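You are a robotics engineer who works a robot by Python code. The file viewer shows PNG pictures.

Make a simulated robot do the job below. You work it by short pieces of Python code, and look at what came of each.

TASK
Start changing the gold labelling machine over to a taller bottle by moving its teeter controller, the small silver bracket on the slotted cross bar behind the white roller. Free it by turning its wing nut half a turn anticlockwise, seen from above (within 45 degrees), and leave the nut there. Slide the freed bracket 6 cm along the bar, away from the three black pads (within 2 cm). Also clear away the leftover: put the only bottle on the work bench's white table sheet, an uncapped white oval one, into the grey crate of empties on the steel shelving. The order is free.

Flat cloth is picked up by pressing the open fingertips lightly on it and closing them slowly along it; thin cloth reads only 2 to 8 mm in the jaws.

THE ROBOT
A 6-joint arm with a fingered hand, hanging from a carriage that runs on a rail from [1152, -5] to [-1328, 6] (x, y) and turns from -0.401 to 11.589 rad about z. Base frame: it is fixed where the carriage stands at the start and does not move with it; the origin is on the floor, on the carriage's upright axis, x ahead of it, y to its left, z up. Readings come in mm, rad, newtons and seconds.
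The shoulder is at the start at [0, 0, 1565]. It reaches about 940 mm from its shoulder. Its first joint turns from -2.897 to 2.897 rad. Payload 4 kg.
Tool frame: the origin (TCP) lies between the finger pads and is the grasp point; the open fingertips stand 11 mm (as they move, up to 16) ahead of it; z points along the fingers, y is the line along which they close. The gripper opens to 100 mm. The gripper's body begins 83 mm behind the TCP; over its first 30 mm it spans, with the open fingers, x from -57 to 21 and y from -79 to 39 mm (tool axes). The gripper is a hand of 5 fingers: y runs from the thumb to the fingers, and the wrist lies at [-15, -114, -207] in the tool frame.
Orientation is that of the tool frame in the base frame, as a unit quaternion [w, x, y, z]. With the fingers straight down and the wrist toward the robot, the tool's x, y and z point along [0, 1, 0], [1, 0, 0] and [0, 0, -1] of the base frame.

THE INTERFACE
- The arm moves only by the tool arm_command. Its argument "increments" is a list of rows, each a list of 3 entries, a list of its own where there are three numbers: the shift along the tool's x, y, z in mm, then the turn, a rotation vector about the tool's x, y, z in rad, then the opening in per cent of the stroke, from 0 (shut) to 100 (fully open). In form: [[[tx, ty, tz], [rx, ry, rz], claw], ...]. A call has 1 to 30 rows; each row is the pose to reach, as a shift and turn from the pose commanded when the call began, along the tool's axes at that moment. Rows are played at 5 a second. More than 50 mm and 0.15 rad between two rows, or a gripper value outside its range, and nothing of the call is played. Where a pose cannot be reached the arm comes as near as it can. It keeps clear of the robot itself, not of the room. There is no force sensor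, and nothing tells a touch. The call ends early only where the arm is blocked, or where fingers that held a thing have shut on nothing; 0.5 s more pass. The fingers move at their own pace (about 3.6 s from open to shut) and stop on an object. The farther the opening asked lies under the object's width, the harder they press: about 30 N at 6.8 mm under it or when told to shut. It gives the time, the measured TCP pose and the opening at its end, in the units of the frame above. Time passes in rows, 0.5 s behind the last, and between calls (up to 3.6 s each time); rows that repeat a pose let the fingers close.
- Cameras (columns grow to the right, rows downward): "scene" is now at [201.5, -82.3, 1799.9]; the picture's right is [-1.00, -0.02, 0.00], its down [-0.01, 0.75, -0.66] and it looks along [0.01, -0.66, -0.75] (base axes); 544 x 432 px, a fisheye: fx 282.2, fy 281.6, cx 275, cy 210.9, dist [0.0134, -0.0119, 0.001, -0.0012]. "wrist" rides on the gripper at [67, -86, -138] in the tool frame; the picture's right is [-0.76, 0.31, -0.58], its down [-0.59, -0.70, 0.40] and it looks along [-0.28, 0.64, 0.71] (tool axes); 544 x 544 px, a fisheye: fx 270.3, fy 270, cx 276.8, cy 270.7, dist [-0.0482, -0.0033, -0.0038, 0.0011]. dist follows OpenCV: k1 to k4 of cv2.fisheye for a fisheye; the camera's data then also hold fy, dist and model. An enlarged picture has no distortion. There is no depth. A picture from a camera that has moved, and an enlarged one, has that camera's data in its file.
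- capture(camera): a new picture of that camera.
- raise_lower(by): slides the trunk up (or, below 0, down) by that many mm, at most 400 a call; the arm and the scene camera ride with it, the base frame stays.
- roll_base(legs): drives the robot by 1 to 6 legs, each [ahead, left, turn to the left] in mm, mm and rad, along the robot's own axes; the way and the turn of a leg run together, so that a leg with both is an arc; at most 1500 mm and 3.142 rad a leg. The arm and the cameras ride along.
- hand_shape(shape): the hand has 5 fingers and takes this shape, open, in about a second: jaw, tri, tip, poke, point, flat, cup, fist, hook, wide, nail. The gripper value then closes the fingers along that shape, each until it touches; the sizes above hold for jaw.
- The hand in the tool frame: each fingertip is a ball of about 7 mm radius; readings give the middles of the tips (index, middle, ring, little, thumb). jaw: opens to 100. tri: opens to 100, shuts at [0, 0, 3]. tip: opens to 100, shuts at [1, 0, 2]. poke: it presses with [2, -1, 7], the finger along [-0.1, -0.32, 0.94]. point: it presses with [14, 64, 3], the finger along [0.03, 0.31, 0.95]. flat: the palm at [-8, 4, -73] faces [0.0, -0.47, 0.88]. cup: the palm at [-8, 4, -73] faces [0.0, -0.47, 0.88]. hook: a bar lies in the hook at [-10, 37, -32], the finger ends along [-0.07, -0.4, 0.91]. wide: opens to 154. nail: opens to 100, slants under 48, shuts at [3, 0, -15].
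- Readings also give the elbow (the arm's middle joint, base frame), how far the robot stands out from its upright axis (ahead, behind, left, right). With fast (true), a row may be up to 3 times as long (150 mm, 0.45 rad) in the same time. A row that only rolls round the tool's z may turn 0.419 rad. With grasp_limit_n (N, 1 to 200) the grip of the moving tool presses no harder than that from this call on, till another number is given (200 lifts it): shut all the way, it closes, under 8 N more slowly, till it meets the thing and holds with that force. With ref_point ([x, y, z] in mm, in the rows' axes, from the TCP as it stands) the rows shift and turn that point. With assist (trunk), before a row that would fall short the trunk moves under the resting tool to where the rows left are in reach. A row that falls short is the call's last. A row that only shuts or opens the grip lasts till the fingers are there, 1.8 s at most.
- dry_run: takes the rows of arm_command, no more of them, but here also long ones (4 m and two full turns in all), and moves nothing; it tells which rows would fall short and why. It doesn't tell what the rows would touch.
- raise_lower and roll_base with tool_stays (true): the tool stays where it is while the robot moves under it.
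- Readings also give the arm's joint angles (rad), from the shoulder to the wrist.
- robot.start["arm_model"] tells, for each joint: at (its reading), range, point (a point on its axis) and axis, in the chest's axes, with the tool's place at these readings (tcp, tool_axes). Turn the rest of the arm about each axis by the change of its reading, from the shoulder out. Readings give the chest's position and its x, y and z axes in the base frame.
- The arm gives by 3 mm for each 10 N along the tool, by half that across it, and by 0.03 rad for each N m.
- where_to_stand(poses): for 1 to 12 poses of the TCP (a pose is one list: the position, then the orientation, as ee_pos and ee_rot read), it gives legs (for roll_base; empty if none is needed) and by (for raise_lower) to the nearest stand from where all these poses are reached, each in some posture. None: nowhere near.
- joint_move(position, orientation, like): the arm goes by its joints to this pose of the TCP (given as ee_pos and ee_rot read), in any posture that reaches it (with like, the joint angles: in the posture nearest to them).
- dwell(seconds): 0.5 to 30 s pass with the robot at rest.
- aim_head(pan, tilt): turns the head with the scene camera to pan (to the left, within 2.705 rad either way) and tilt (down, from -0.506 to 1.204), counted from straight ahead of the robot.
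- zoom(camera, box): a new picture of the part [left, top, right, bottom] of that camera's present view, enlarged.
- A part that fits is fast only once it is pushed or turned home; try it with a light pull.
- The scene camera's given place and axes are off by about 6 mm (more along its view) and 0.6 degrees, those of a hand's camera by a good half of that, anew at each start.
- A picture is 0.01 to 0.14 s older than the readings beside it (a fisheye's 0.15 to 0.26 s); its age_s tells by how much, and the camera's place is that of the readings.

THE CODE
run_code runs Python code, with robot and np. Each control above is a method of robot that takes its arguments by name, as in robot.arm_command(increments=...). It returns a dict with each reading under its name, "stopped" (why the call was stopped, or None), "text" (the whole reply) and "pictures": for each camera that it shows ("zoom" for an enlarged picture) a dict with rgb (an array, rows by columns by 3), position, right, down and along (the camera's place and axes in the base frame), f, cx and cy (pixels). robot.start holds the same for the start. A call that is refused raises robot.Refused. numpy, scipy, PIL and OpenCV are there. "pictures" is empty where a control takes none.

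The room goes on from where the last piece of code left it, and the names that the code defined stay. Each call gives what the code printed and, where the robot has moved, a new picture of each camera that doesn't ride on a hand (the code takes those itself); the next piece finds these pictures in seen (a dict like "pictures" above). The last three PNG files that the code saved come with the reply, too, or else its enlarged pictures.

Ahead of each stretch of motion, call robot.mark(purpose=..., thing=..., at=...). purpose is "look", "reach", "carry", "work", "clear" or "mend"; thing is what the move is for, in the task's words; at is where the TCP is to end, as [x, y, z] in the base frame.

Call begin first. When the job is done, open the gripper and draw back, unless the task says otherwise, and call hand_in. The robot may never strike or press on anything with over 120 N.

Request:
begin()

```text
The code runs in /workdir/runs/start0.
time: 0.0
ee_pos: [570.9, -336.9, 1242.0]
ee_rot: [-0.001, 0.707, 0.707, 0.0]
finger_gap: 99.8
shape: jaw
fingertips: [[6.0, 55.0, 0.4], [-10.7, 57.1, 4.0], [-28.0, 57.3, -0.4], [-43.5, 53.0, -21.2], [0.3, -58.6, 3.0]]
joint angles: [0.791, 0.932, 0.0, 1.07, -1.45, -1.126, 0.759]
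elbow: [226.3, -227.8, 1375.1]
trunk travel left (down, up): [-518.0, 82.0]
robot x, y, heading: [-4.8, -0.6, -0.001]
stands out: [642.0, 100.0, 100.0, 463.0]
chest position: [0.5, 0.1, 1565.9]
chest axes: [[1.0, 0.0, 0.0], [0.0, 1.0, 0.0], [0.0, 0.0, 1.0]]
head pan, tilt: [-1.553, 0.845]
at 0 s; pictures: scene
```

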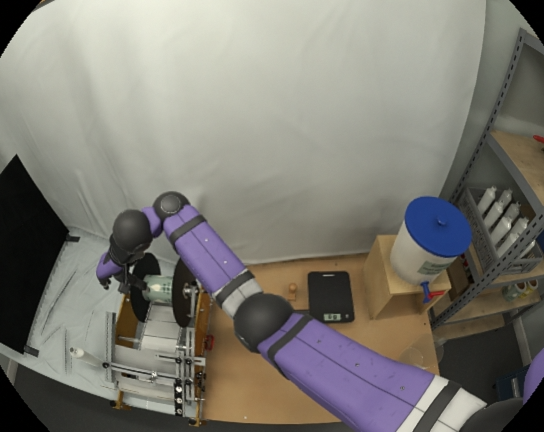

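```python
from PIL import Image
import json
s=robot.start
print({k:v for k,v in s.items() if k not in ('pictures','text')})
def save(p,n,sc=1):
    im=Image.fromarray(p['rgb']); 
    if sc!=1: im=im.resize((int(im.width*sc),int(im.height*sc)),Image.LANCZOS)
    im.save(n)
def info(p): return {k:v for k,v in p.items() if k!='rgb'}
p0=robot.capture(camera='scene')['pictures']['scene']; print(info(p0)); save(p0,'a.png',2)
z1=robot.zoom(camera='scene',box=[40,250,230,430])['pictures']['zoom']; print(info(z1),z1['rgb'].shape); save(z1,'b.png',2)
w0=robot.capture(camera='wrist')['pictures']['wrist']; print(info(w0)); save(w0,'c.png',2)
```

```text
{'stopped': None, 'time': 0.0, 'ee_pos': [570.9, -336.9, 1242.0], 'ee_rot': [-0.001, 0.707, 0.707, 0.0], 'finger_gap': 99.8, 'shape': 'jaw', 'fingertips': [[6.0, 55.0, 0.4], [-10.7, 57.1, 4.0], [-28.0, 57.3, -0.4], [-43.5, 53.0, -21.2], [0.3, -58.6, 3.0]], 'joint angles': [0.791, 0.932, 0.0, 1.07, -1.45, -1.126, 0.759], 'elbow': [226.3, -227.8, 1375.1], 'trunk travel left (down, up)': [-518.0, 82.0], 'robot x, y, heading': [-4.8, -0.6, -0.001], 'stands out': [642.0, 100.0, 100.0, 463.0], 'chest position': [0.5, 0.1, 1565.9], 'chest axes': [[1.0, 0.0, 0.0], [0.0, 1.0, 0.0], [0.0, 0.0, 1.0]], 'head pan, tilt': [-1.553, 0.845], 'arm_model': {'at': [0.79011, 0.93131, 0.0, 1.06971, -1.44985, -1.12609, 0.75852], 'range': [[-2.86234, 2.86234], [-1.15192, 2.16421], [0.0, 0.0], [0.03491, 2.56563], [-1.46608, 1.46608], [-2.00713, 2.00713], [-3.00197, 3.00197]], 'point': [[0.0, 0.0, 102.8], [0.0, 0.0, 0.0], [62.9, -63.5, -66.4], [225.4, -227.5, -191.4], [396.1, -399.8, -121.4], [457.2, -351.3, -117.4], [499.3, -351.3, -173.3]], 'axis': [[0.0, 0.0, -1.0], [-0.7104, -0.7038, 0.0], [0.0, 0.0, 0.0], [-0.7104, -0.7038, 0.0], [0.2935, -0.2962, -0.9089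], [0.5493, -0.7259, 0.4139], [0.6015, -0.0003, -0.7989]], 'slides': [False, False, False, False, False, False, False], 'tcp': [571.4, -336.4, -324.4], 'tool_axes': [[0.0002, 1.0, -0.0003], [1.0, -0.0002, -0.0004], [-0.0004, -0.0003, -1.0]]}}
{'position': array([ 201.5,  -82.3, 1799.9]), 'right': array([-0.9999, -0.0172,  0.    ]), 'down': array([-0.0128,  0.7479, -0.6637]), 'along': array([ 0.0114, -0.6636, -0.748 ]), 'f': 282.2, 'cx': 275.0, 'cy': 210.9, 'fy': 281.6, 'dist': array([ 0.0134, -0.0119,  0.001 , -0.0012]), 'model': 'fisheye', 'age_s': 0.209}
{'position': array([ 201.5,  -82.3, 1799.9]), 'right': array([-0.9999, -0.0172,  0.    ]), 'down': array([-0.0128,  0.7479, -0.6637]), 'along': array([ 0.0114, -0.6636, -0.748 ]), 'f': 271.5, 'cx': 582.0, 'cy': -38.4, 'age_s': 0.209} (544, 544, 3)
{'position': array([ 486. , -270.1, 1377.9]), 'right': array([ 0.3081, -0.7568,  0.5765]), 'down': array([-0.703 , -0.5894, -0.398 ]), 'along': array([ 0.641 , -0.2826, -0.7136]), 'f': 270.3, 'cx': 276.8, 'cy': 270.7, 'fy': 270.0, 'dist': array([-0.0482, -0.0033, -0.0038,  0.0011]), 'model': 'fisheye', 'age_s': 0.189}
at 0 s; pictures: a.png, b.png, c.png
```

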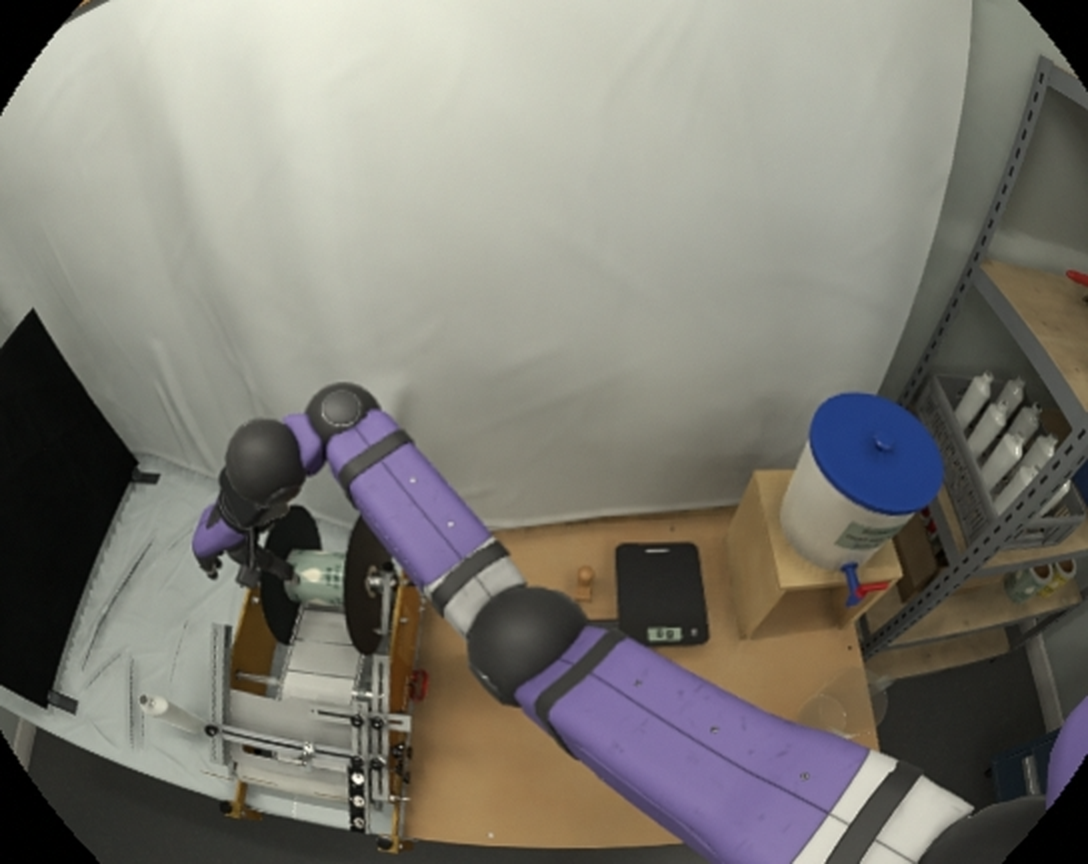

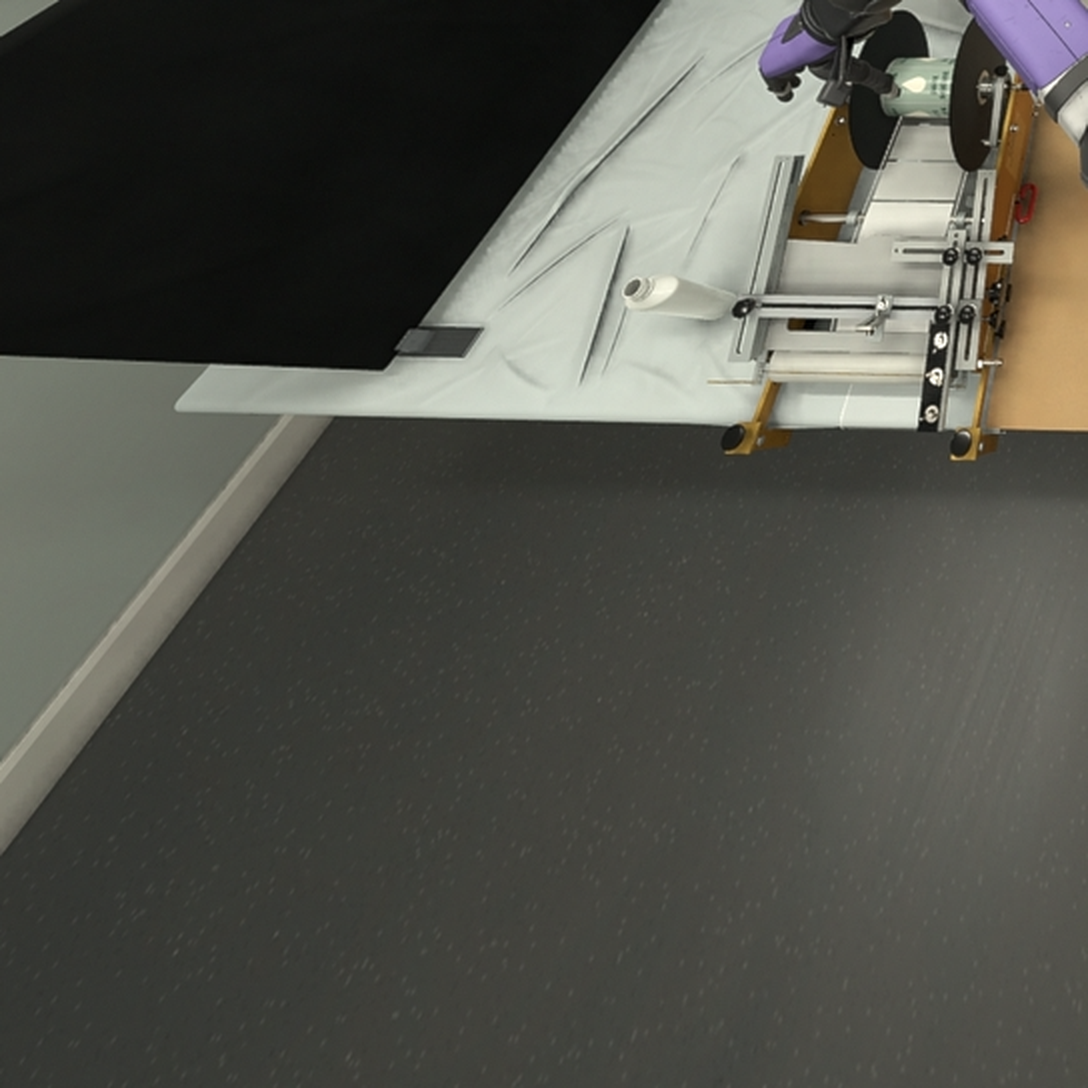

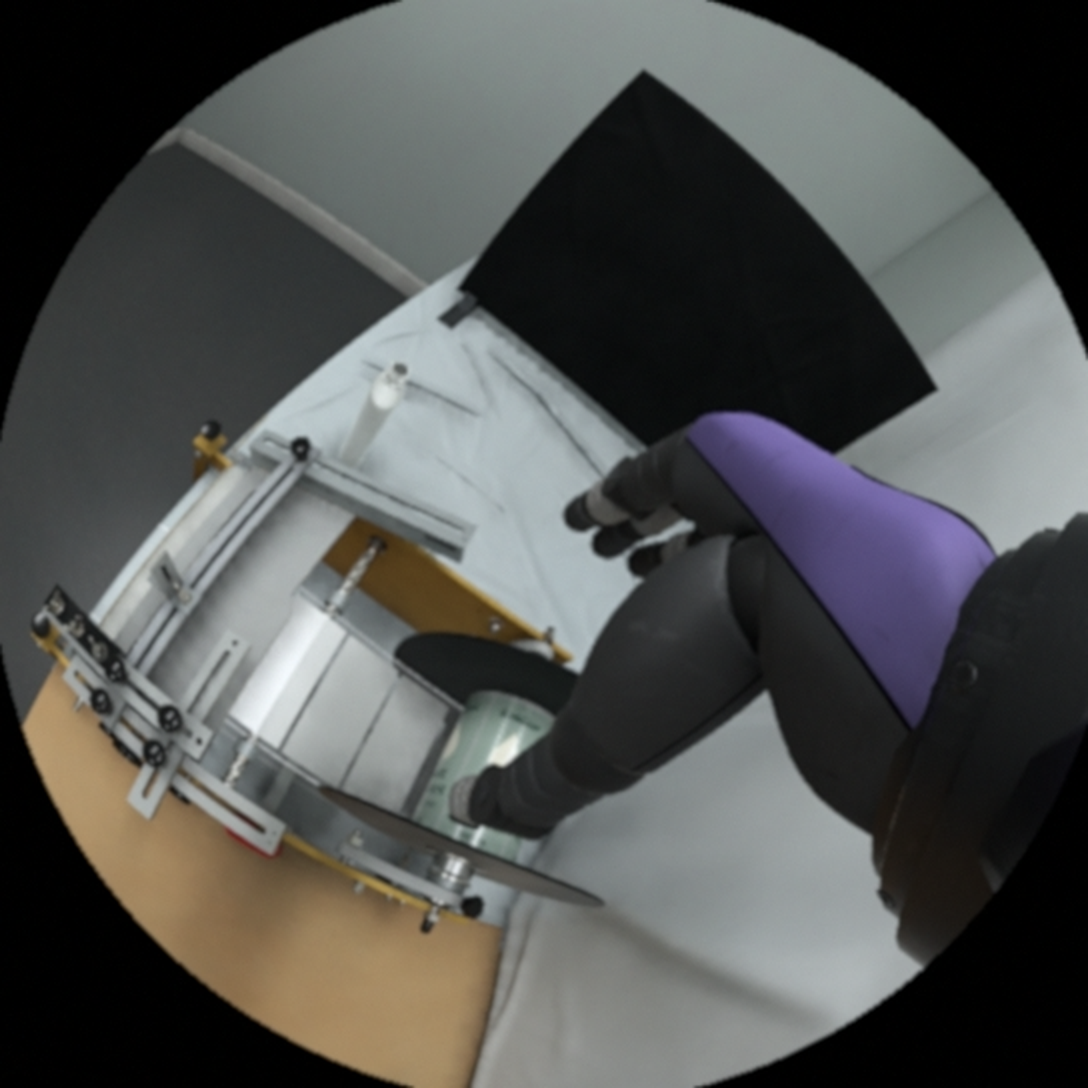

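```python
import cv2
from scipy.spatial.transform import Rotation as Rot
def ray(p,u,v):
    if p.get('model')=='fisheye':
        K=np.array([[p['f'],0,p['cx']],[0,p['fy'],p['cy']],[0,0,1]])
        xd=(u-p['cx'])/p['f']; yd=(v-p['cy'])/p['fy']; td=np.hypot(xd,yd); k=p['dist']; t=td
        for _ in range(30):
            f=t*(1+k[0]*t**2+k[1]*t**4+k[2]*t**6+k[3]*t**8)-td
            t-=f/(1+3*k[0]*t**2+5*k[1]*t**4+7*k[2]*t**6+9*k[3]*t**8)
        d=np.array([np.sin(t)*xd/max(td,1e-9),np.sin(t)*yd/max(td,1e-9),np.cos(t)])
    else:
        d=np.array([(u-p['cx'])/p['f'],(v-p['cy'])/p.get('fy',p['f']),1])
    d=d[0]*p['right']+d[1]*p['down']+d[2]*p['along']
    return np.array(p['position'],float),d/np.linalg.norm(d)
def proj(p,X):
    d=np.array(X,float)-p['position']; c=np.array([d@p['right'],d@p['down'],d@p['along']])
    if p.get('model')=='fisheye':
        r=np.hypot(c[0],c[1]); t=np.arctan2(r,c[2]); k=p['dist']; td=t*(1+k[0]*t**2+k[1]*t**4+k[2]*t**6+k[3]*t**8)
        return np.array([p['cx']+p['f']*td*c[0]/r,p['cy']+p['fy']*td*c[1]/r])
    return np.array([p['cx']+p['f']*c[0]/c[2],p['cy']+p.get('fy',p['f'])*c[1]/c[2]])
def tri(*rs):
    A=np.zeros((3,3));b=np.zeros(3)
    for o,d in rs:
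        M=np.eye(3)-np.outer(d,d);A+=M;b+=M@o
    X=np.linalg.solve(A,b)
    return X.round(1),[round(float(np.linalg.norm(np.cross(X-o,d))),1) for o,d in rs]
def atz(r,z):
    o,d=r; return (o+d*(z-o[2])/d[2]).round(1)
def zm(cam,u,v,h):
    return robot.zoom(camera=cam,box=[int(u-h),int(v-h),int(u+h),int(v+h)])['pictures']['zoom']
zs=zm('scene',150,378,22); print(info(zs)); save(zs,'a.png',2)
zw=zm('wrist',88,292,28); print(info(zw)); save(zw,'b.png',2)
zs2=zm('scene',140,370,62); save(zs2,'c.png',2)
```

```text
{'position': array([ 201.5,  -82.3, 1799.9]), 'right': array([-0.9999, -0.0172,  0.    ]), 'down': array([-0.0128,  0.7479, -0.6637]), 'along': array([ 0.0114, -0.6636, -0.748 ]), 'f': 1815.3, 'cx': 1282.8, 'cy': -1078.2, 'age_s': 0.209}
{'position': array([ 486. , -270.1, 1377.9]), 'right': array([ 0.3081, -0.7568,  0.5765]), 'down': array([-0.703 , -0.5894, -0.398 ]), 'along': array([ 0.641 , -0.2826, -0.7136]), 'f': 1269.9, 'cx': 1424.3, 'cy': 131.4, 'age_s': 0.189}
at 0 s; pictures: a.png, b.png, c.png
```

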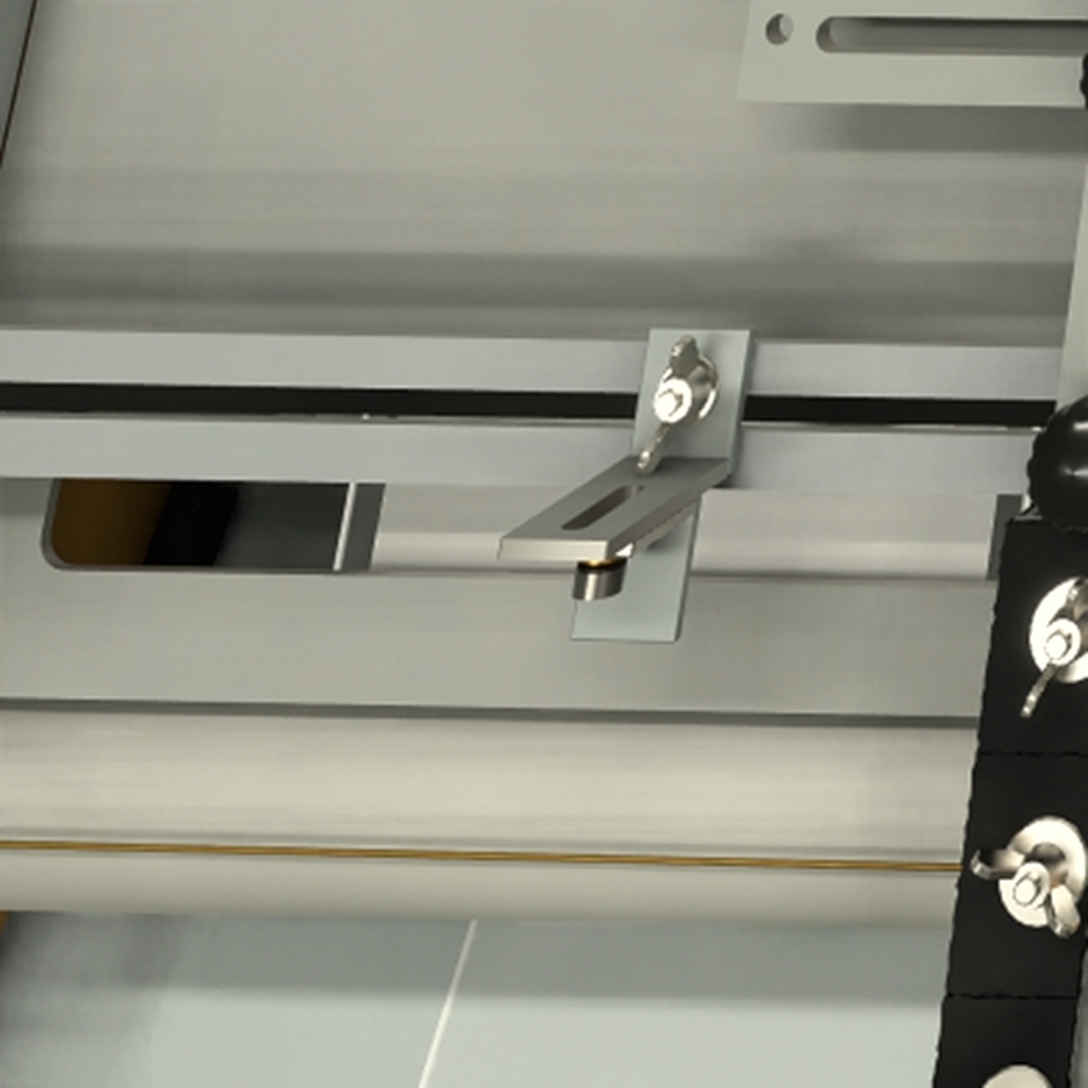

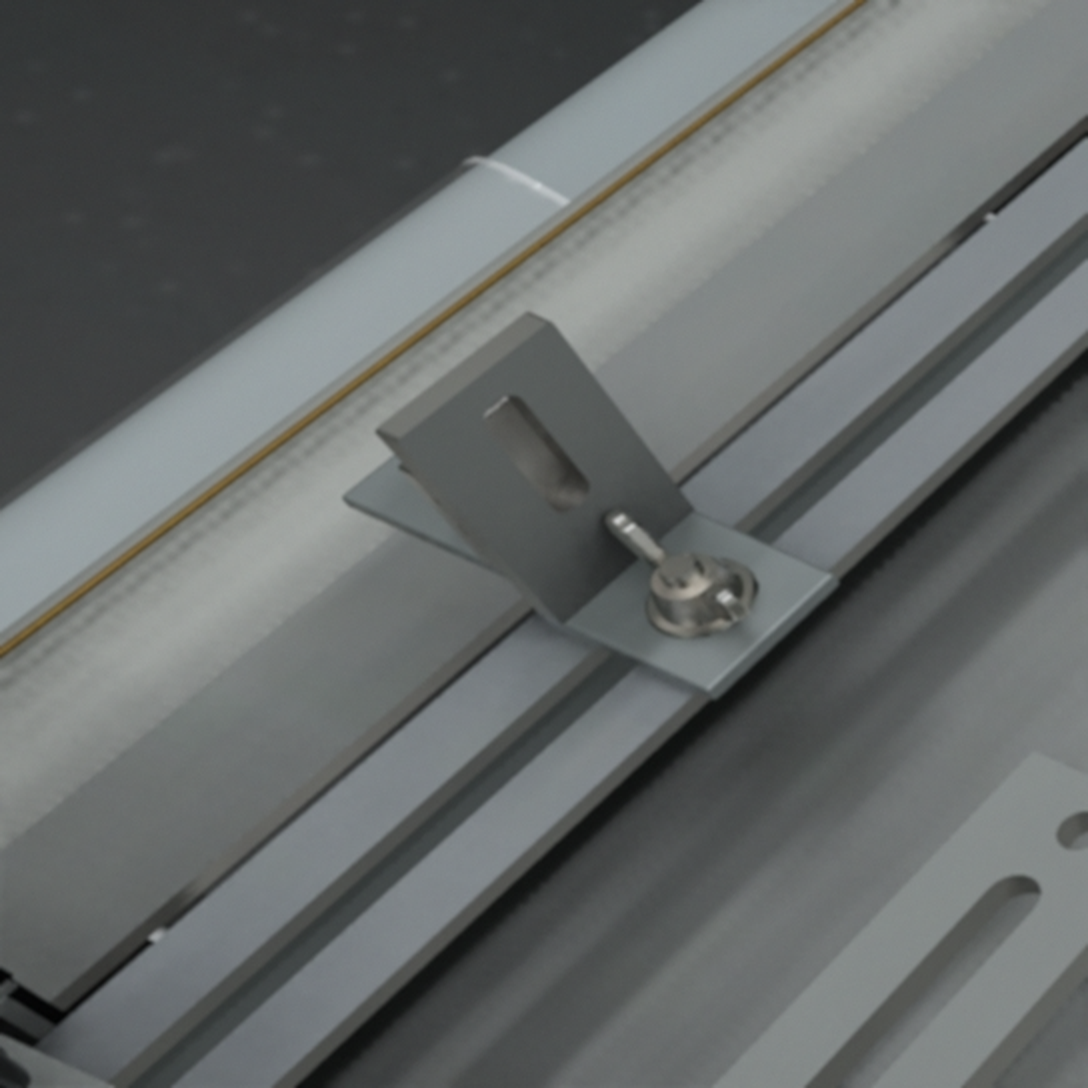

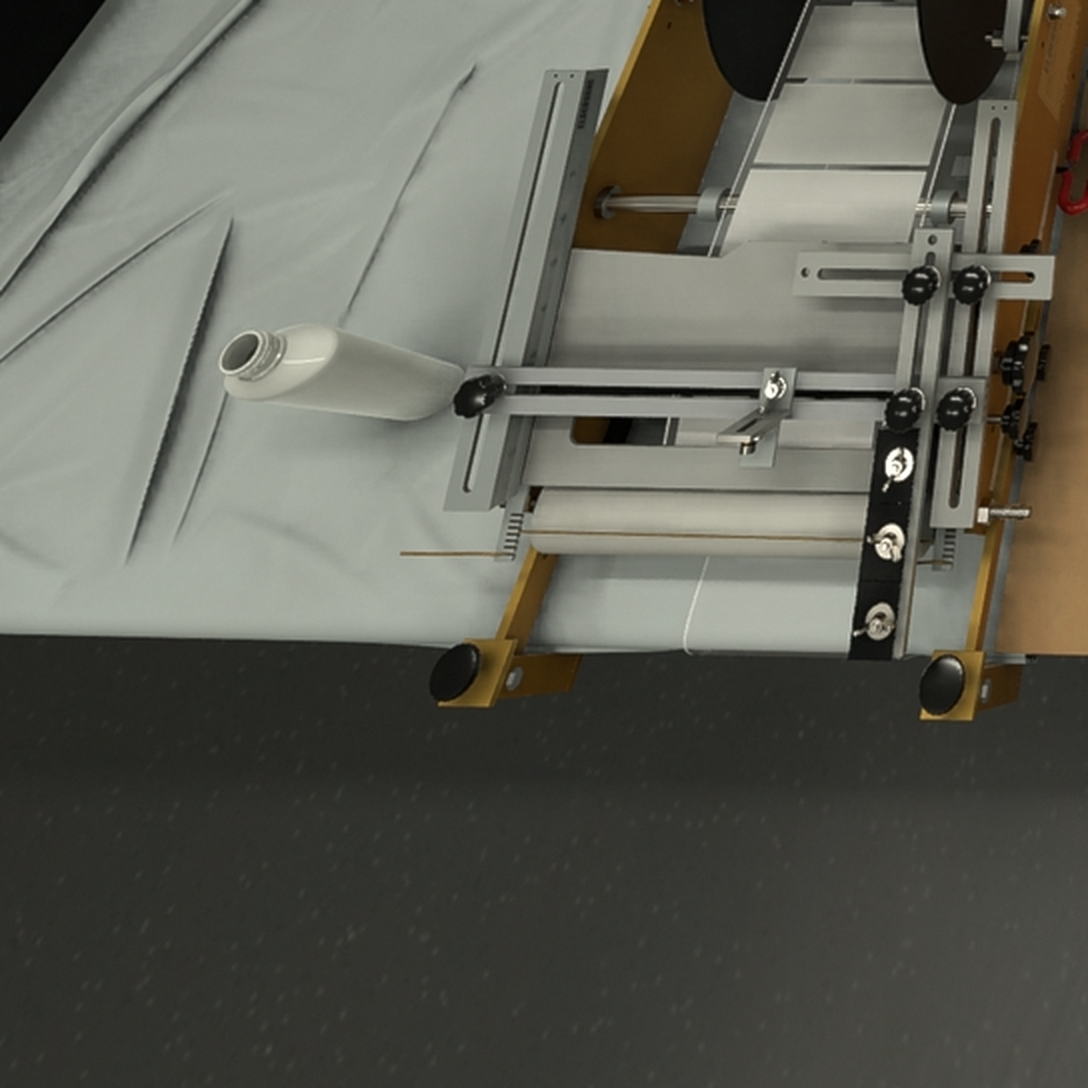

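```python
def r2(p,U,V,sc=2): return ray(p,(U+.5)/sc-.5,(V+.5)/sc-.5)
F={'bolt':((668,402),(678,567)),'pl+x':((651,329),(833,575)),'pl-x':((751,331),(712,688)),
'top+x-y':((503,540),(549,321)),'top-x-y':((608,541),(398,441)),'top+x+y':((498,558),(529,311)),'top-x+y':((604,560),(377,431)),
'ub+x':((630,456),(694,511)),'ub-x':((728,459),(562,624)),'w-y':((683,345),(727,598)),'w+y':((645,463),(620,520)),'foot-x':((678,641),(344,496))}
for k,(a,b) in F.items(): print(k,tri(r2(zs,*a),r2(zw,*b)))
zb=zm('scene',88,357,24); save(zb,'a.png',2)
zbw=zm('wrist',188,207,36); save(zbw,'b.png',2)
zc=zm('scene',495,230,48); save(zc,'c.png',2)
```

```text
bolt (array([ 583.4, -170. ,  932.7]), [7.6, 7.6])
pl+x (array([ 594.5, -182.8,  924.7]), [7.4, 7.4])
pl-x (array([ 574.5, -182.6,  923.7]), [7.4, 7.4])
top+x-y (array([ 592.7, -145.5,  966.4]), [8.1, 8.1])
top-x-y (array([ 572.4, -145.4,  966.5]), [7.7, 7.7])
top+x+y (array([ 592.7, -142.9,  965.9]), [8.1, 8.1])
top-x+y (array([ 572.5, -142.7,  965.6]), [7.6, 7.6])
ub+x (array([ 593.9, -162.6,  919.1]), [7.8, 7.8])
ub-x (array([ 573.4, -162.3,  919.6]), [7.3, 7.3])
w-y (array([ 581.6, -178.5,  938. ]), [7.8, 7.8])
w+y (array([ 585. , -160.3,  931.7]), [7.8, 7.8])
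foot-x (array([ 572.7, -133.3,  922.9]), [8.3, 8.3])
at 0 s; pictures: a.png, b.png, c.png
```

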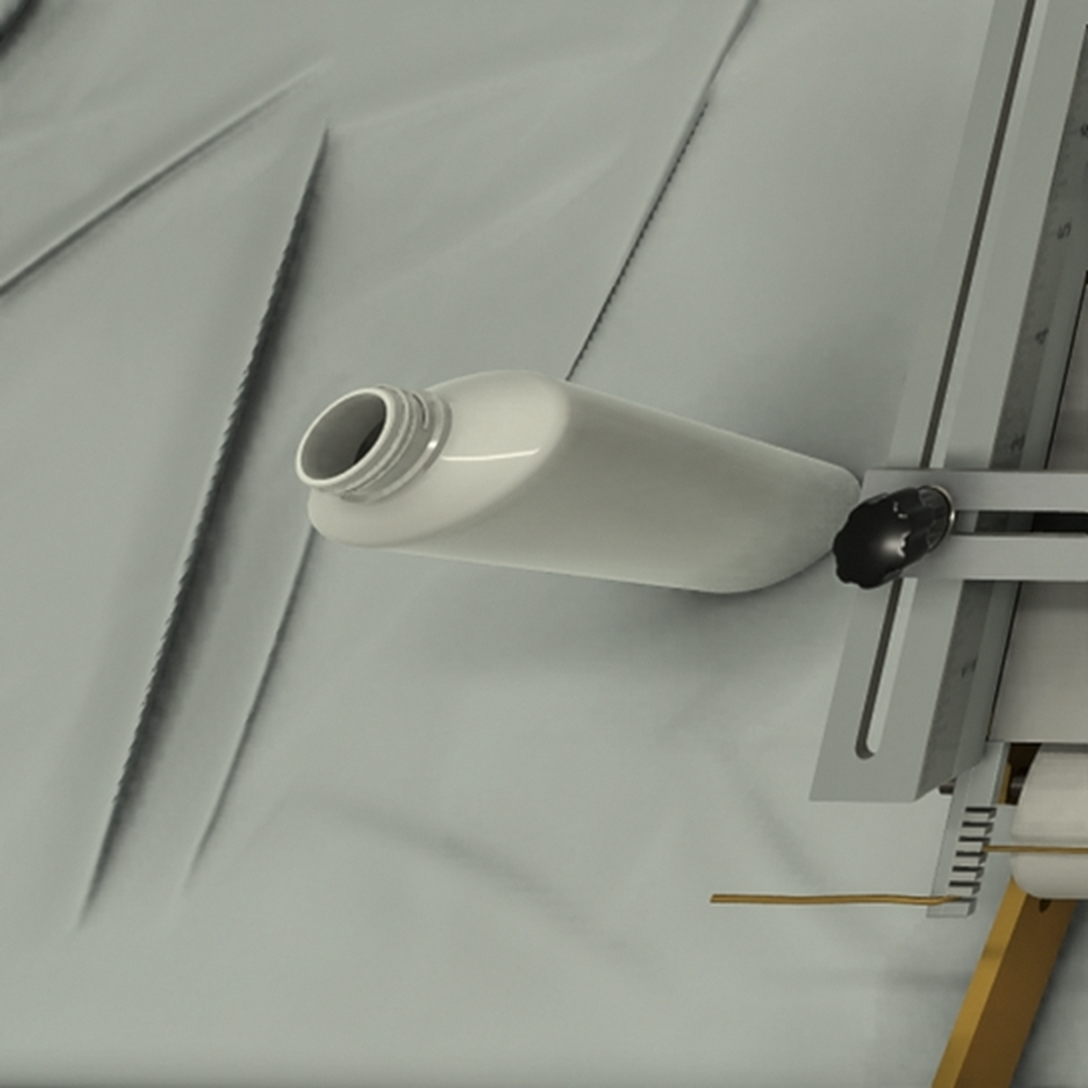

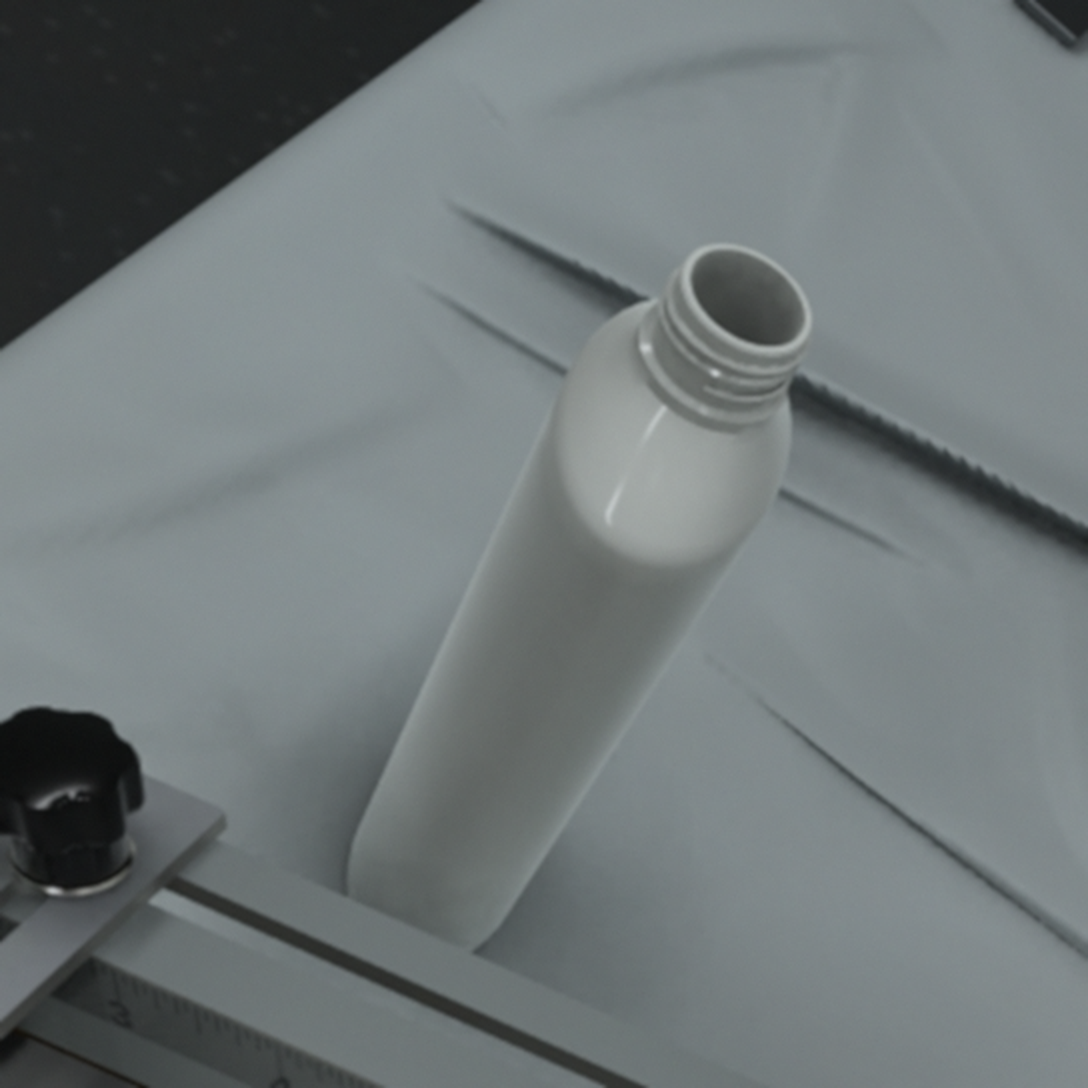

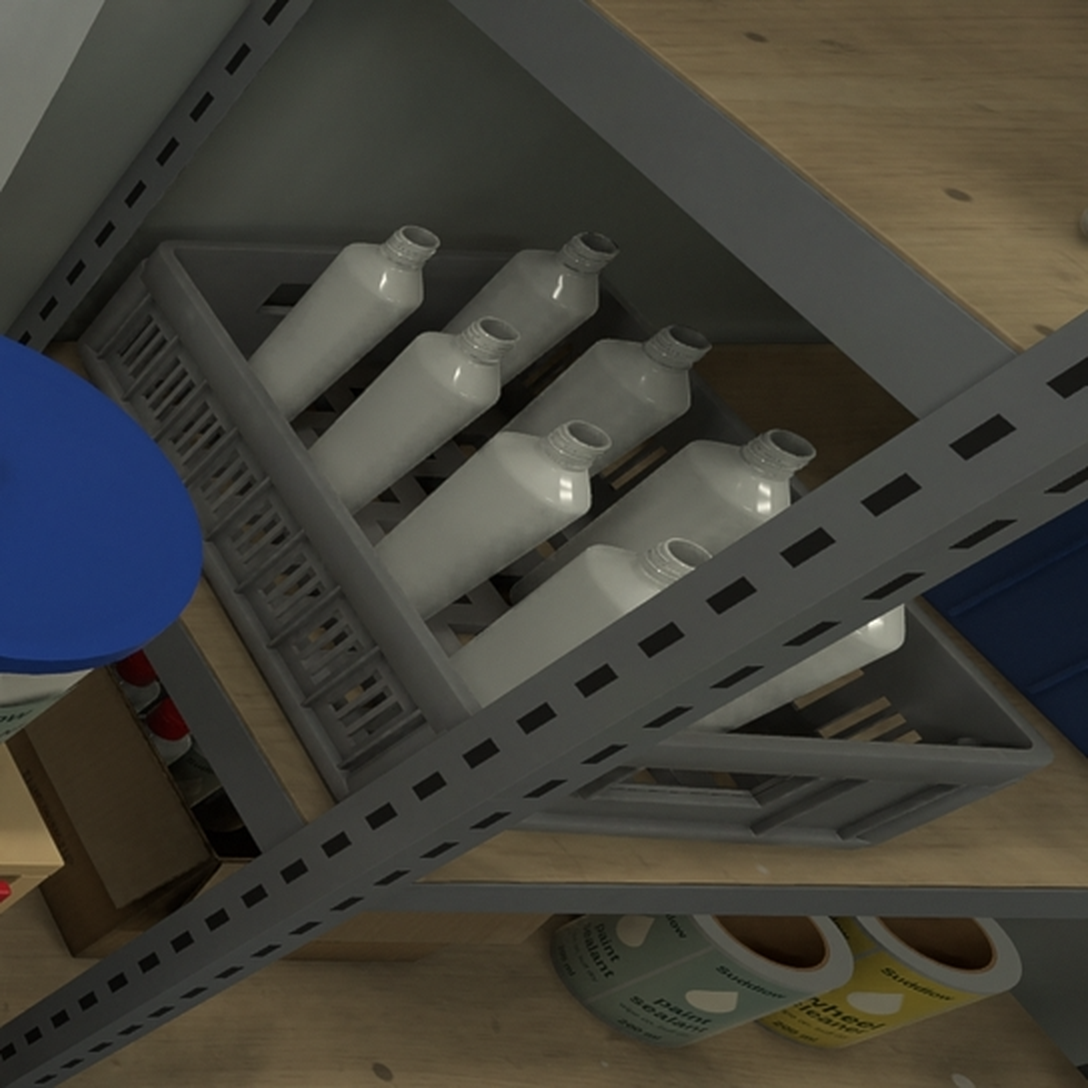

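```python
def Rq(q): return Rot.from_quat([q[1],q[2],q[3],q[0]]).as_matrix()
def qR(R):
    q=Rot.from_matrix(R).as_quat(); return [float(q[3]),float(q[0]),float(q[1]),float(q[2])]
def tips(st): return np.array(st['ee_pos'])+np.array(st['fingertips'])@Rq(st['ee_rot']).T
def draw(p,pts,n,sc=2,rad=None,lines=()):
    im=cv2.resize(p['rgb'],None,fx=sc,fy=sc,interpolation=cv2.INTER_CUBIC).copy()
    P=lambda X:tuple(int(round(c)) for c in (proj(p,X)+.5)*sc-.5)
    for X in pts:
        cv2.drawMarker(im,P(X),(255,0,0),cv2.MARKER_CROSS,10,1)
        if rad:
            d=np.array(X)-p['position']; d/=np.linalg.norm(d); a=np.cross(d,[1,0,0.1]); a/=np.linalg.norm(a); b=np.cross(d,a)
            cv2.polylines(im,[np.array([P(X+rad*(a*np.cos(t)+b*np.sin(t))) for t in np.linspace(0,6.283,40)])],True,(0,255,0),1)
    for a,b in lines:
        a=np.array(a,float);b=np.array(b,float)
        cv2.polylines(im,[np.array([P(a+(b-a)*t) for t in np.linspace(0,1,12)])],False,(255,255,0),1)
    Image.fromarray(im).save(n)
T=tips(s); print(T)
u=proj(p0,T.mean(0)); print(u)
zh=zm('scene',u[0]+8,u[1]-5,32); draw(zh,T,'a.png',rad=7)
draw(w0,T,'b.png',rad=7)
zhw=zm('wrist',290,330,100); draw(zhw,T,'c.png',rad=7)
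```

```text
[[ 625.89938521 -330.89938521 1241.53069394]
 [ 627.99427448 -347.59427448 1237.90410994]
 [ 628.20048044 -364.90048044 1242.27934868]
 [ 623.9298893  -380.4298893  1263.0634655 ]
 [ 512.29581564 -336.59581564 1239.08331568]]
[111.90965906 277.03159037]
at 0 s; pictures: a.png, b.png, c.png
```

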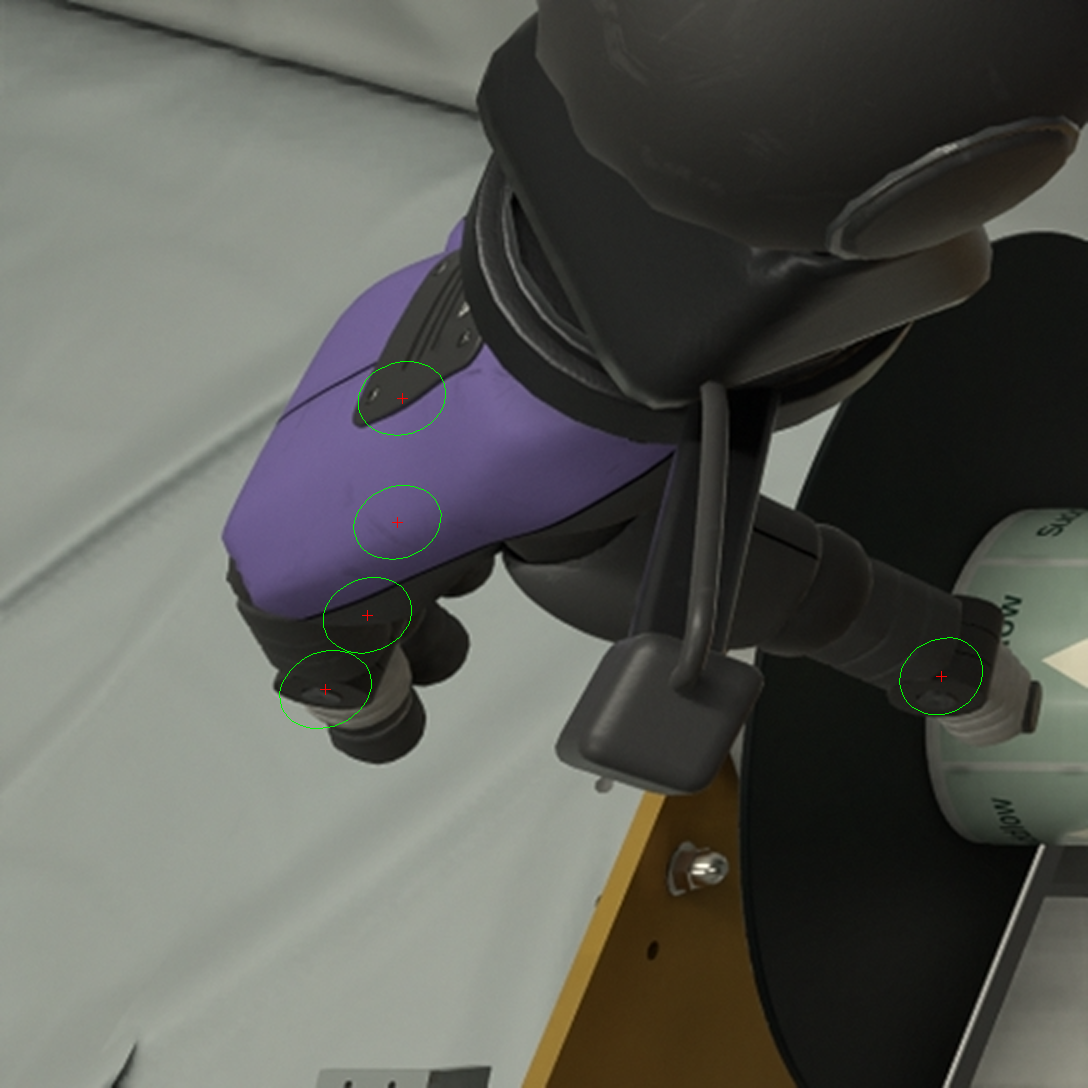

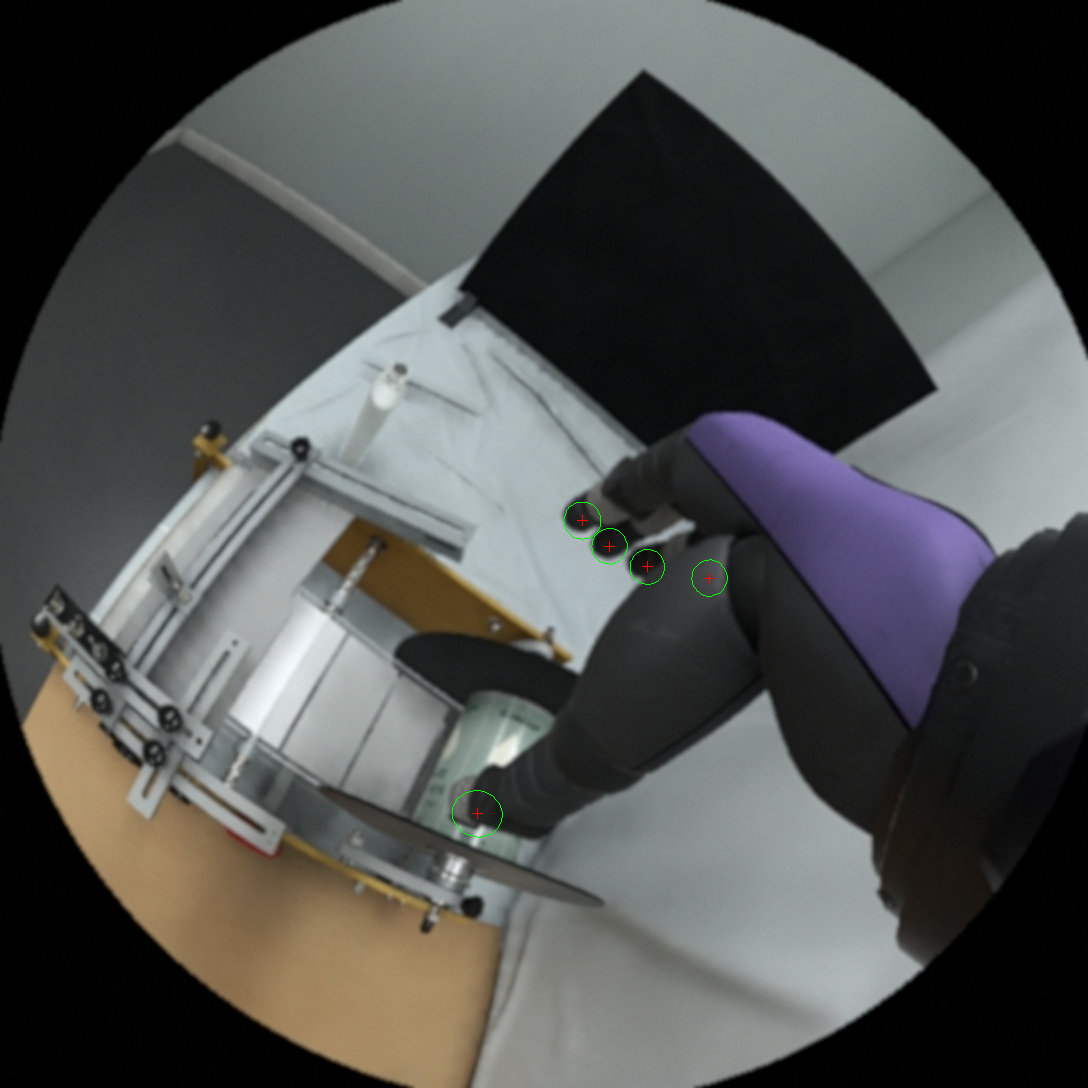

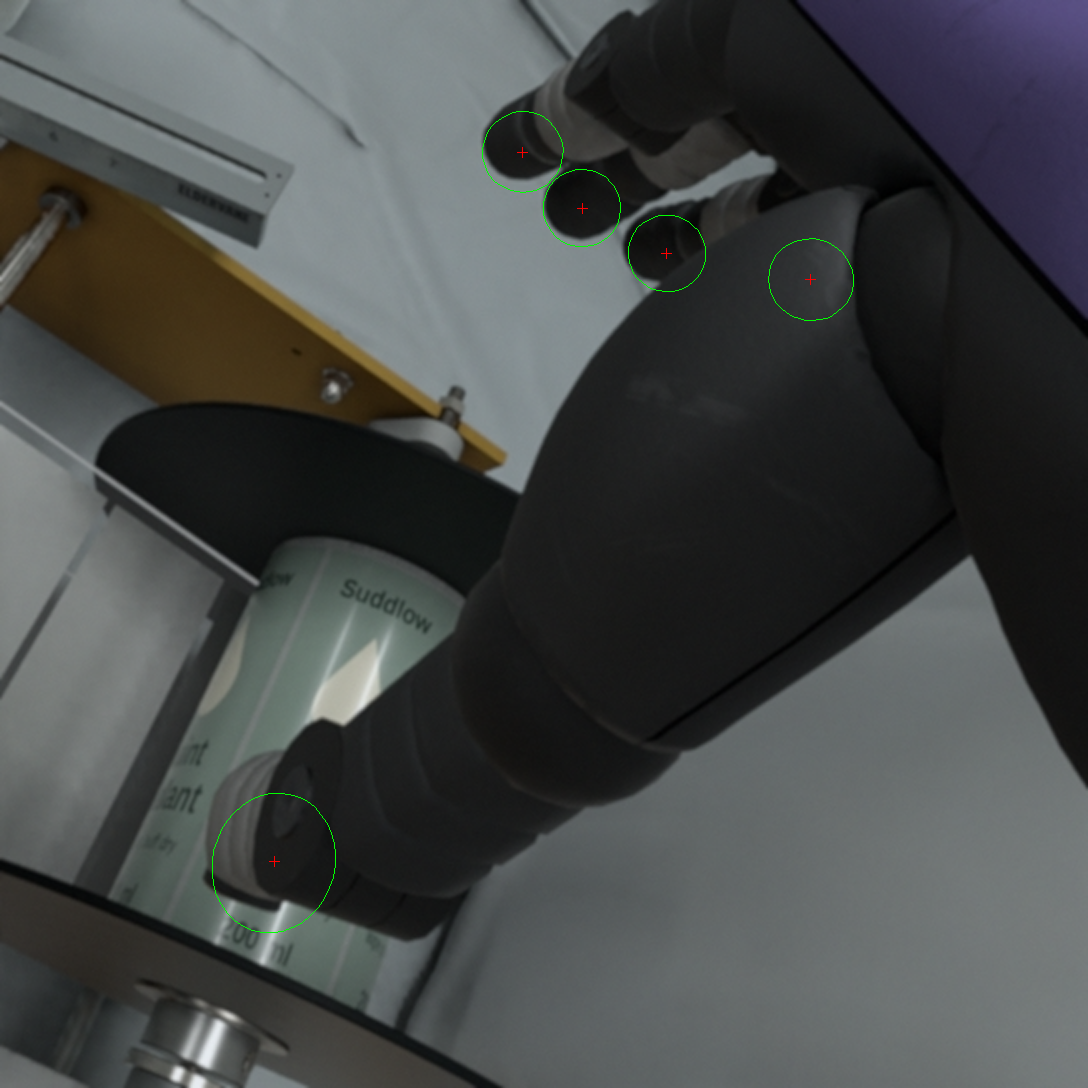

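```python
from scipy.optimize import least_squares
def camR(p): 
    M=np.array([p['right'],p['down'],p['along']]).T
    u_,_,vt=np.linalg.svd(M); return u_@vt
def corr(p,e):
    q=dict(p); R=camR(p); R2=R@Rot.from_rotvec(e[:3]).as_matrix()
    q['position']=np.array(p['position'])+R@e[3:6]; q['right'],q['down'],q['along']=R2.T; return q
def px(U,V,sc=2): return np.array([(U+.5)/sc-.5,(V+.5)/sc-.5])
OBS=[] # name, cam type, pic, uv
for k,(a,b) in F.items():
    OBS.append((k,'s',zs,px(*a))); OBS.append((k,'w',zw,px(*b)))
OBS+= [('mouth','s',zb,px(344,437)),('mouth','w',zbw,px(746,297)),('barend','s',zb,px(865,470)),('barend','w',zbw,px(223,811))]
KNOWN=[('s',zh,px(377,722),T[0]),('s',zh,px(424,646),T[1]),('w',zhw,px(521,139),T[0]),('w',zhw,px(582,200),T[1]),('w',zhw,px(662,243),T[2])]
def ba(verbose=True):
    names=sorted({o[0] for o in OBS}); 
    X0=[tri(*[ray(o[2],*o[3]) for o in OBS if o[0]==n])[0] for n in names]
    loc=[ray(o[2],*o[3])[1]@camR(o[2]) for o in OBS]; lock=[ray(o[1],*o[2])[1]@camR(o[1]) for o in KNOWN]
    Rs=[camR(o[2]) for o in OBS]; Rk=[camR(o[1]) for o in KNOWN]
    def res(x,raw=False):
        E={'s':x[:6],'w':x[6:12]}; ER={k:Rot.from_rotvec(v[:3]).as_matrix() for k,v in E.items()}; X=x[12:].reshape(-1,3); r=[];rr=[]
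        for (n,c,p,uv),l,R in zip(OBS,loc,Rs):
            o=p['position']+R@E[c][3:]; d=R@ER[c]@l; v=X[names.index(n)]-o; e=np.cross(v,d); r+=list(e/(0.3+0.001*np.linalg.norm(v))); rr.append(np.linalg.norm(e))
        for (c,p,uv,Y),l,R in zip(KNOWN,lock,Rk):
            o=p['position']+R@E[c][3:]; d=R@ER[c]@l; e=np.cross(Y-o,d); r+=list(e/1.0); rr.append(np.linalg.norm(e))
        r+=list(x[:3]/0.008)+list(x[3:6]/5)+list(x[6:9]/0.005)+list(x[9:12]/3)
        return rr if raw else np.array(r)
    sol=least_squares(res,np.r_[np.zeros(12),np.ravel(X0)],x_scale=np.r_[[.001]*3,[1]*3,[.001]*3,[1]*3,np.ones(3*len(names))])
    x=sol.x; rr=res(x,True); P={n:x[12+3*i:15+3*i] for i,n in enumerate(names)}
    if verbose:
        print('es',x[:6].round(4),'ew',x[6:12].round(4))
        for n in names: print(n,P[n].round(1),[round(float(rr[i]),1) for i,o in enumerate(OBS) if o[0]==n])
        print('known',np.round(rr[len(OBS):],1))
    return x[:6],x[6:12],P
np.set_printoptions(suppress=True,linewidth=160)
es,ew,PT=ba()
AM=s['arm_model']; A0=np.array(AM['at']); AP=np.array(AM['point']); AX=np.array(AM['axis']); RG=np.array(AM['range'])
TC=np.array(AM['tcp']); TA=np.array(AM['tool_axes']).T
JI=[0,1,3,4,5,6]
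def rodr(a,t):
    K=np.array([[0,-a[2],a[1]],[a[2],0,-a[0]],[-a[1],a[0],0]]); return np.eye(3)+np.sin(t)*K+(1-np.cos(t))*K@K
AXn=[a/np.linalg.norm(a) if np.linalg.norm(a)>0 else a for a in AX]
def fk(q,full=False):
    R=np.eye(3);t=np.zeros(3);pts=[];axs=[]
    for j in JI:
        pts.append(R@AP[j]+t);axs.append(R@AXn[j])
        Rj=rodr(AXn[j],q[j]-A0[j]); t=t+R@(AP[j]-Rj@AP[j]); R=R@Rj
    if full: return R@TC+t,R@TA,np.array(pts),np.array(axs)
    return R@TC+t,R@TA
def ik(p,R,q0,it=60):
    q=np.array(q0,float)
    for _ in range(it):
        pc,Rc,pts,axs=fk(q,True)
        e=np.r_[(p-pc)/300,Rot.from_matrix(R@Rc.T).as_rotvec()]
        if np.linalg.norm(e)<1e-4: break
        J=np.vstack([np.cross(axs,pc-pts).T/300,axs.T])
        dq=np.linalg.solve(J.T@J+1e-4*np.eye(6),J.T@e); dq*=min(1,0.3/np.abs(dq).max())
        q[JI]+=dq; q=np.clip(q,RG[:,0],RG[:,1])
    return q,np.linalg.norm(e)
def Rz(a): return rodr(np.array([0,0,1.]),a)
def tochest(p,R,cx,cz,hd): 
    return Rz(-hd)@(np.array(p)-[cx,-0.0044*cx,cz]),Rz(-hd)@R
def down(yaw):  # tool y (thumb->fingers) heading yaw deg
    a=np.radians(yaw); y=np.array([np.cos(a),np.sin(a),0]); z=np.array([0,0,-1.]); return np.array([np.cross(y,z),y,z]).T
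def marg(q): return min(np.minimum(q-RG[:,0],RG[:,1]-q)[JI])
def allik(p,R,n=25,seed=0):
    rs=np.random.RandomState(seed); out=[]
    for i in range(n):
        q,e=ik(p,R,RG[:,0]+rs.rand(7)*(RG[:,1]-RG[:,0]))
        if e<1e-3 and not any(np.abs(q-o).max()<0.02 for o in out): out.append(q)
    return out
print(fk(s['joint angles']))
for cx in (0,200,400):
  for yaw in range(-180,180,30):
    p,R=tochest([590,-175,935],down(yaw),cx,1566,0)
    print(cx,yaw,[q[JI].round(2).tolist() for q in allik(p,R,12)])
```

```text
es [-0.0005 -0.0058  0.014  -2.5439 -1.5026 -0.3398] ew [-0.0019 -0.0019 -0.004   0.5233  1.5577 -0.9244]
barend [ 779.2 -186.1  946.7] [0.5, 0.2]
bolt [ 580.4 -173.8  960.3] [0.0, 0.0]
foot-x [ 571.3 -138.2  947.8] [0.5, 0.2]
mouth [ 906.5 -189.5  971.7] [0.8, 0.3]
pl+x [ 590.4 -186.3  954.2] [0.2, 0.1]
pl-x [ 571.2 -186.   953.7] [0.1, 0.0]
top+x+y [ 590.9 -147.4  987.7] [0.2, 0.1]
top+x-y [ 590.8 -149.9  988.4] [0.3, 0.1]
top-x+y [ 571.  -147.3  988.2] [0.1, 0.0]
top-x-y [ 570.8 -150.   989.3] [0.0, 0.0]
ub+x [ 590.6 -166.8  946.7] [0.2, 0.1]
ub-x [ 570.7 -166.5  947.8] [0.4, 0.2]
w+y [ 582.3 -164.5  958.3] [0.1, 0.0]
w-y [ 578.5 -182.   966.1] [0.5, 0.2]
known [0.7 0.4 0.3 0.6 0.5]
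(array([ 571.28580765, -337.04939856, -323.86255621]), array([[ 0.00130012,  0.99999921,  0.00031008],
       [ 0.99999897, -0.00129978, -0.00070225],
       [-0.00070177,  0.00031093, -0.99999983]]))
0 -180 []
0 -150 []
0 -120 []
0 -90 []
0 -60 [[0.06, 0.63, 0.58, 0.7, -0.68, 0.39]]
0 -30 [[0.23, 0.43, 0.94, 0.24, -0.73, 0.08]]
0 0 [[0.43, 0.49, 0.85, -0.33, -0.7, -0.13]]
0 30 []
0 60 []
0 90 []
0 120 []
0 150 []
200 -180 []
200 -150 [[0.06, 0.82, 0.09, 1.28, -1.22, 1.39]]
200 -120 []
200 -90 [[-0.05, 0.23, 1.22, 1.45, -0.92, 0.21]]
200 -60 [[0.06, -0.02, 1.54, 0.93, -0.9, 0.07]]
200 -30 [[0.4, -0.14, 1.67, 0.12, -0.88, 0.01]]
200 0 [[0.76, -0.04, 1.56, -0.72, -0.89, -0.05]]
200 30 [[0.88, 0.2, 1.26, -1.26, -0.9, -0.18]]
200 60 []
200 90 [[0.77, 0.81, 0.11, -1.24, -1.1, -1.24]]
200 120 [[-2.51, -1.02, 0.28, 0.83, 1.24, 1.14]]
200 150 [[0.33, 0.74, 0.35, 0.62, -1.77, 2.68], [0.37, 0.64, 0.57, 0.32, -1.87, 2.95]]
400 -180 []
400 -150 []
400 -120 []
400 -90 []
400 -60 [[0.27, -0.56, 1.96, 0.65, -0.8, 0.17]]
400 -30 [[1.32, -0.53, 1.95, -0.67, -0.81, -0.16]]
400 0 []
400 30 []
400 60 []
400 90 []
400 120 []
400 150 []
at 0 s; pictures: none, as the robot has not moved
```

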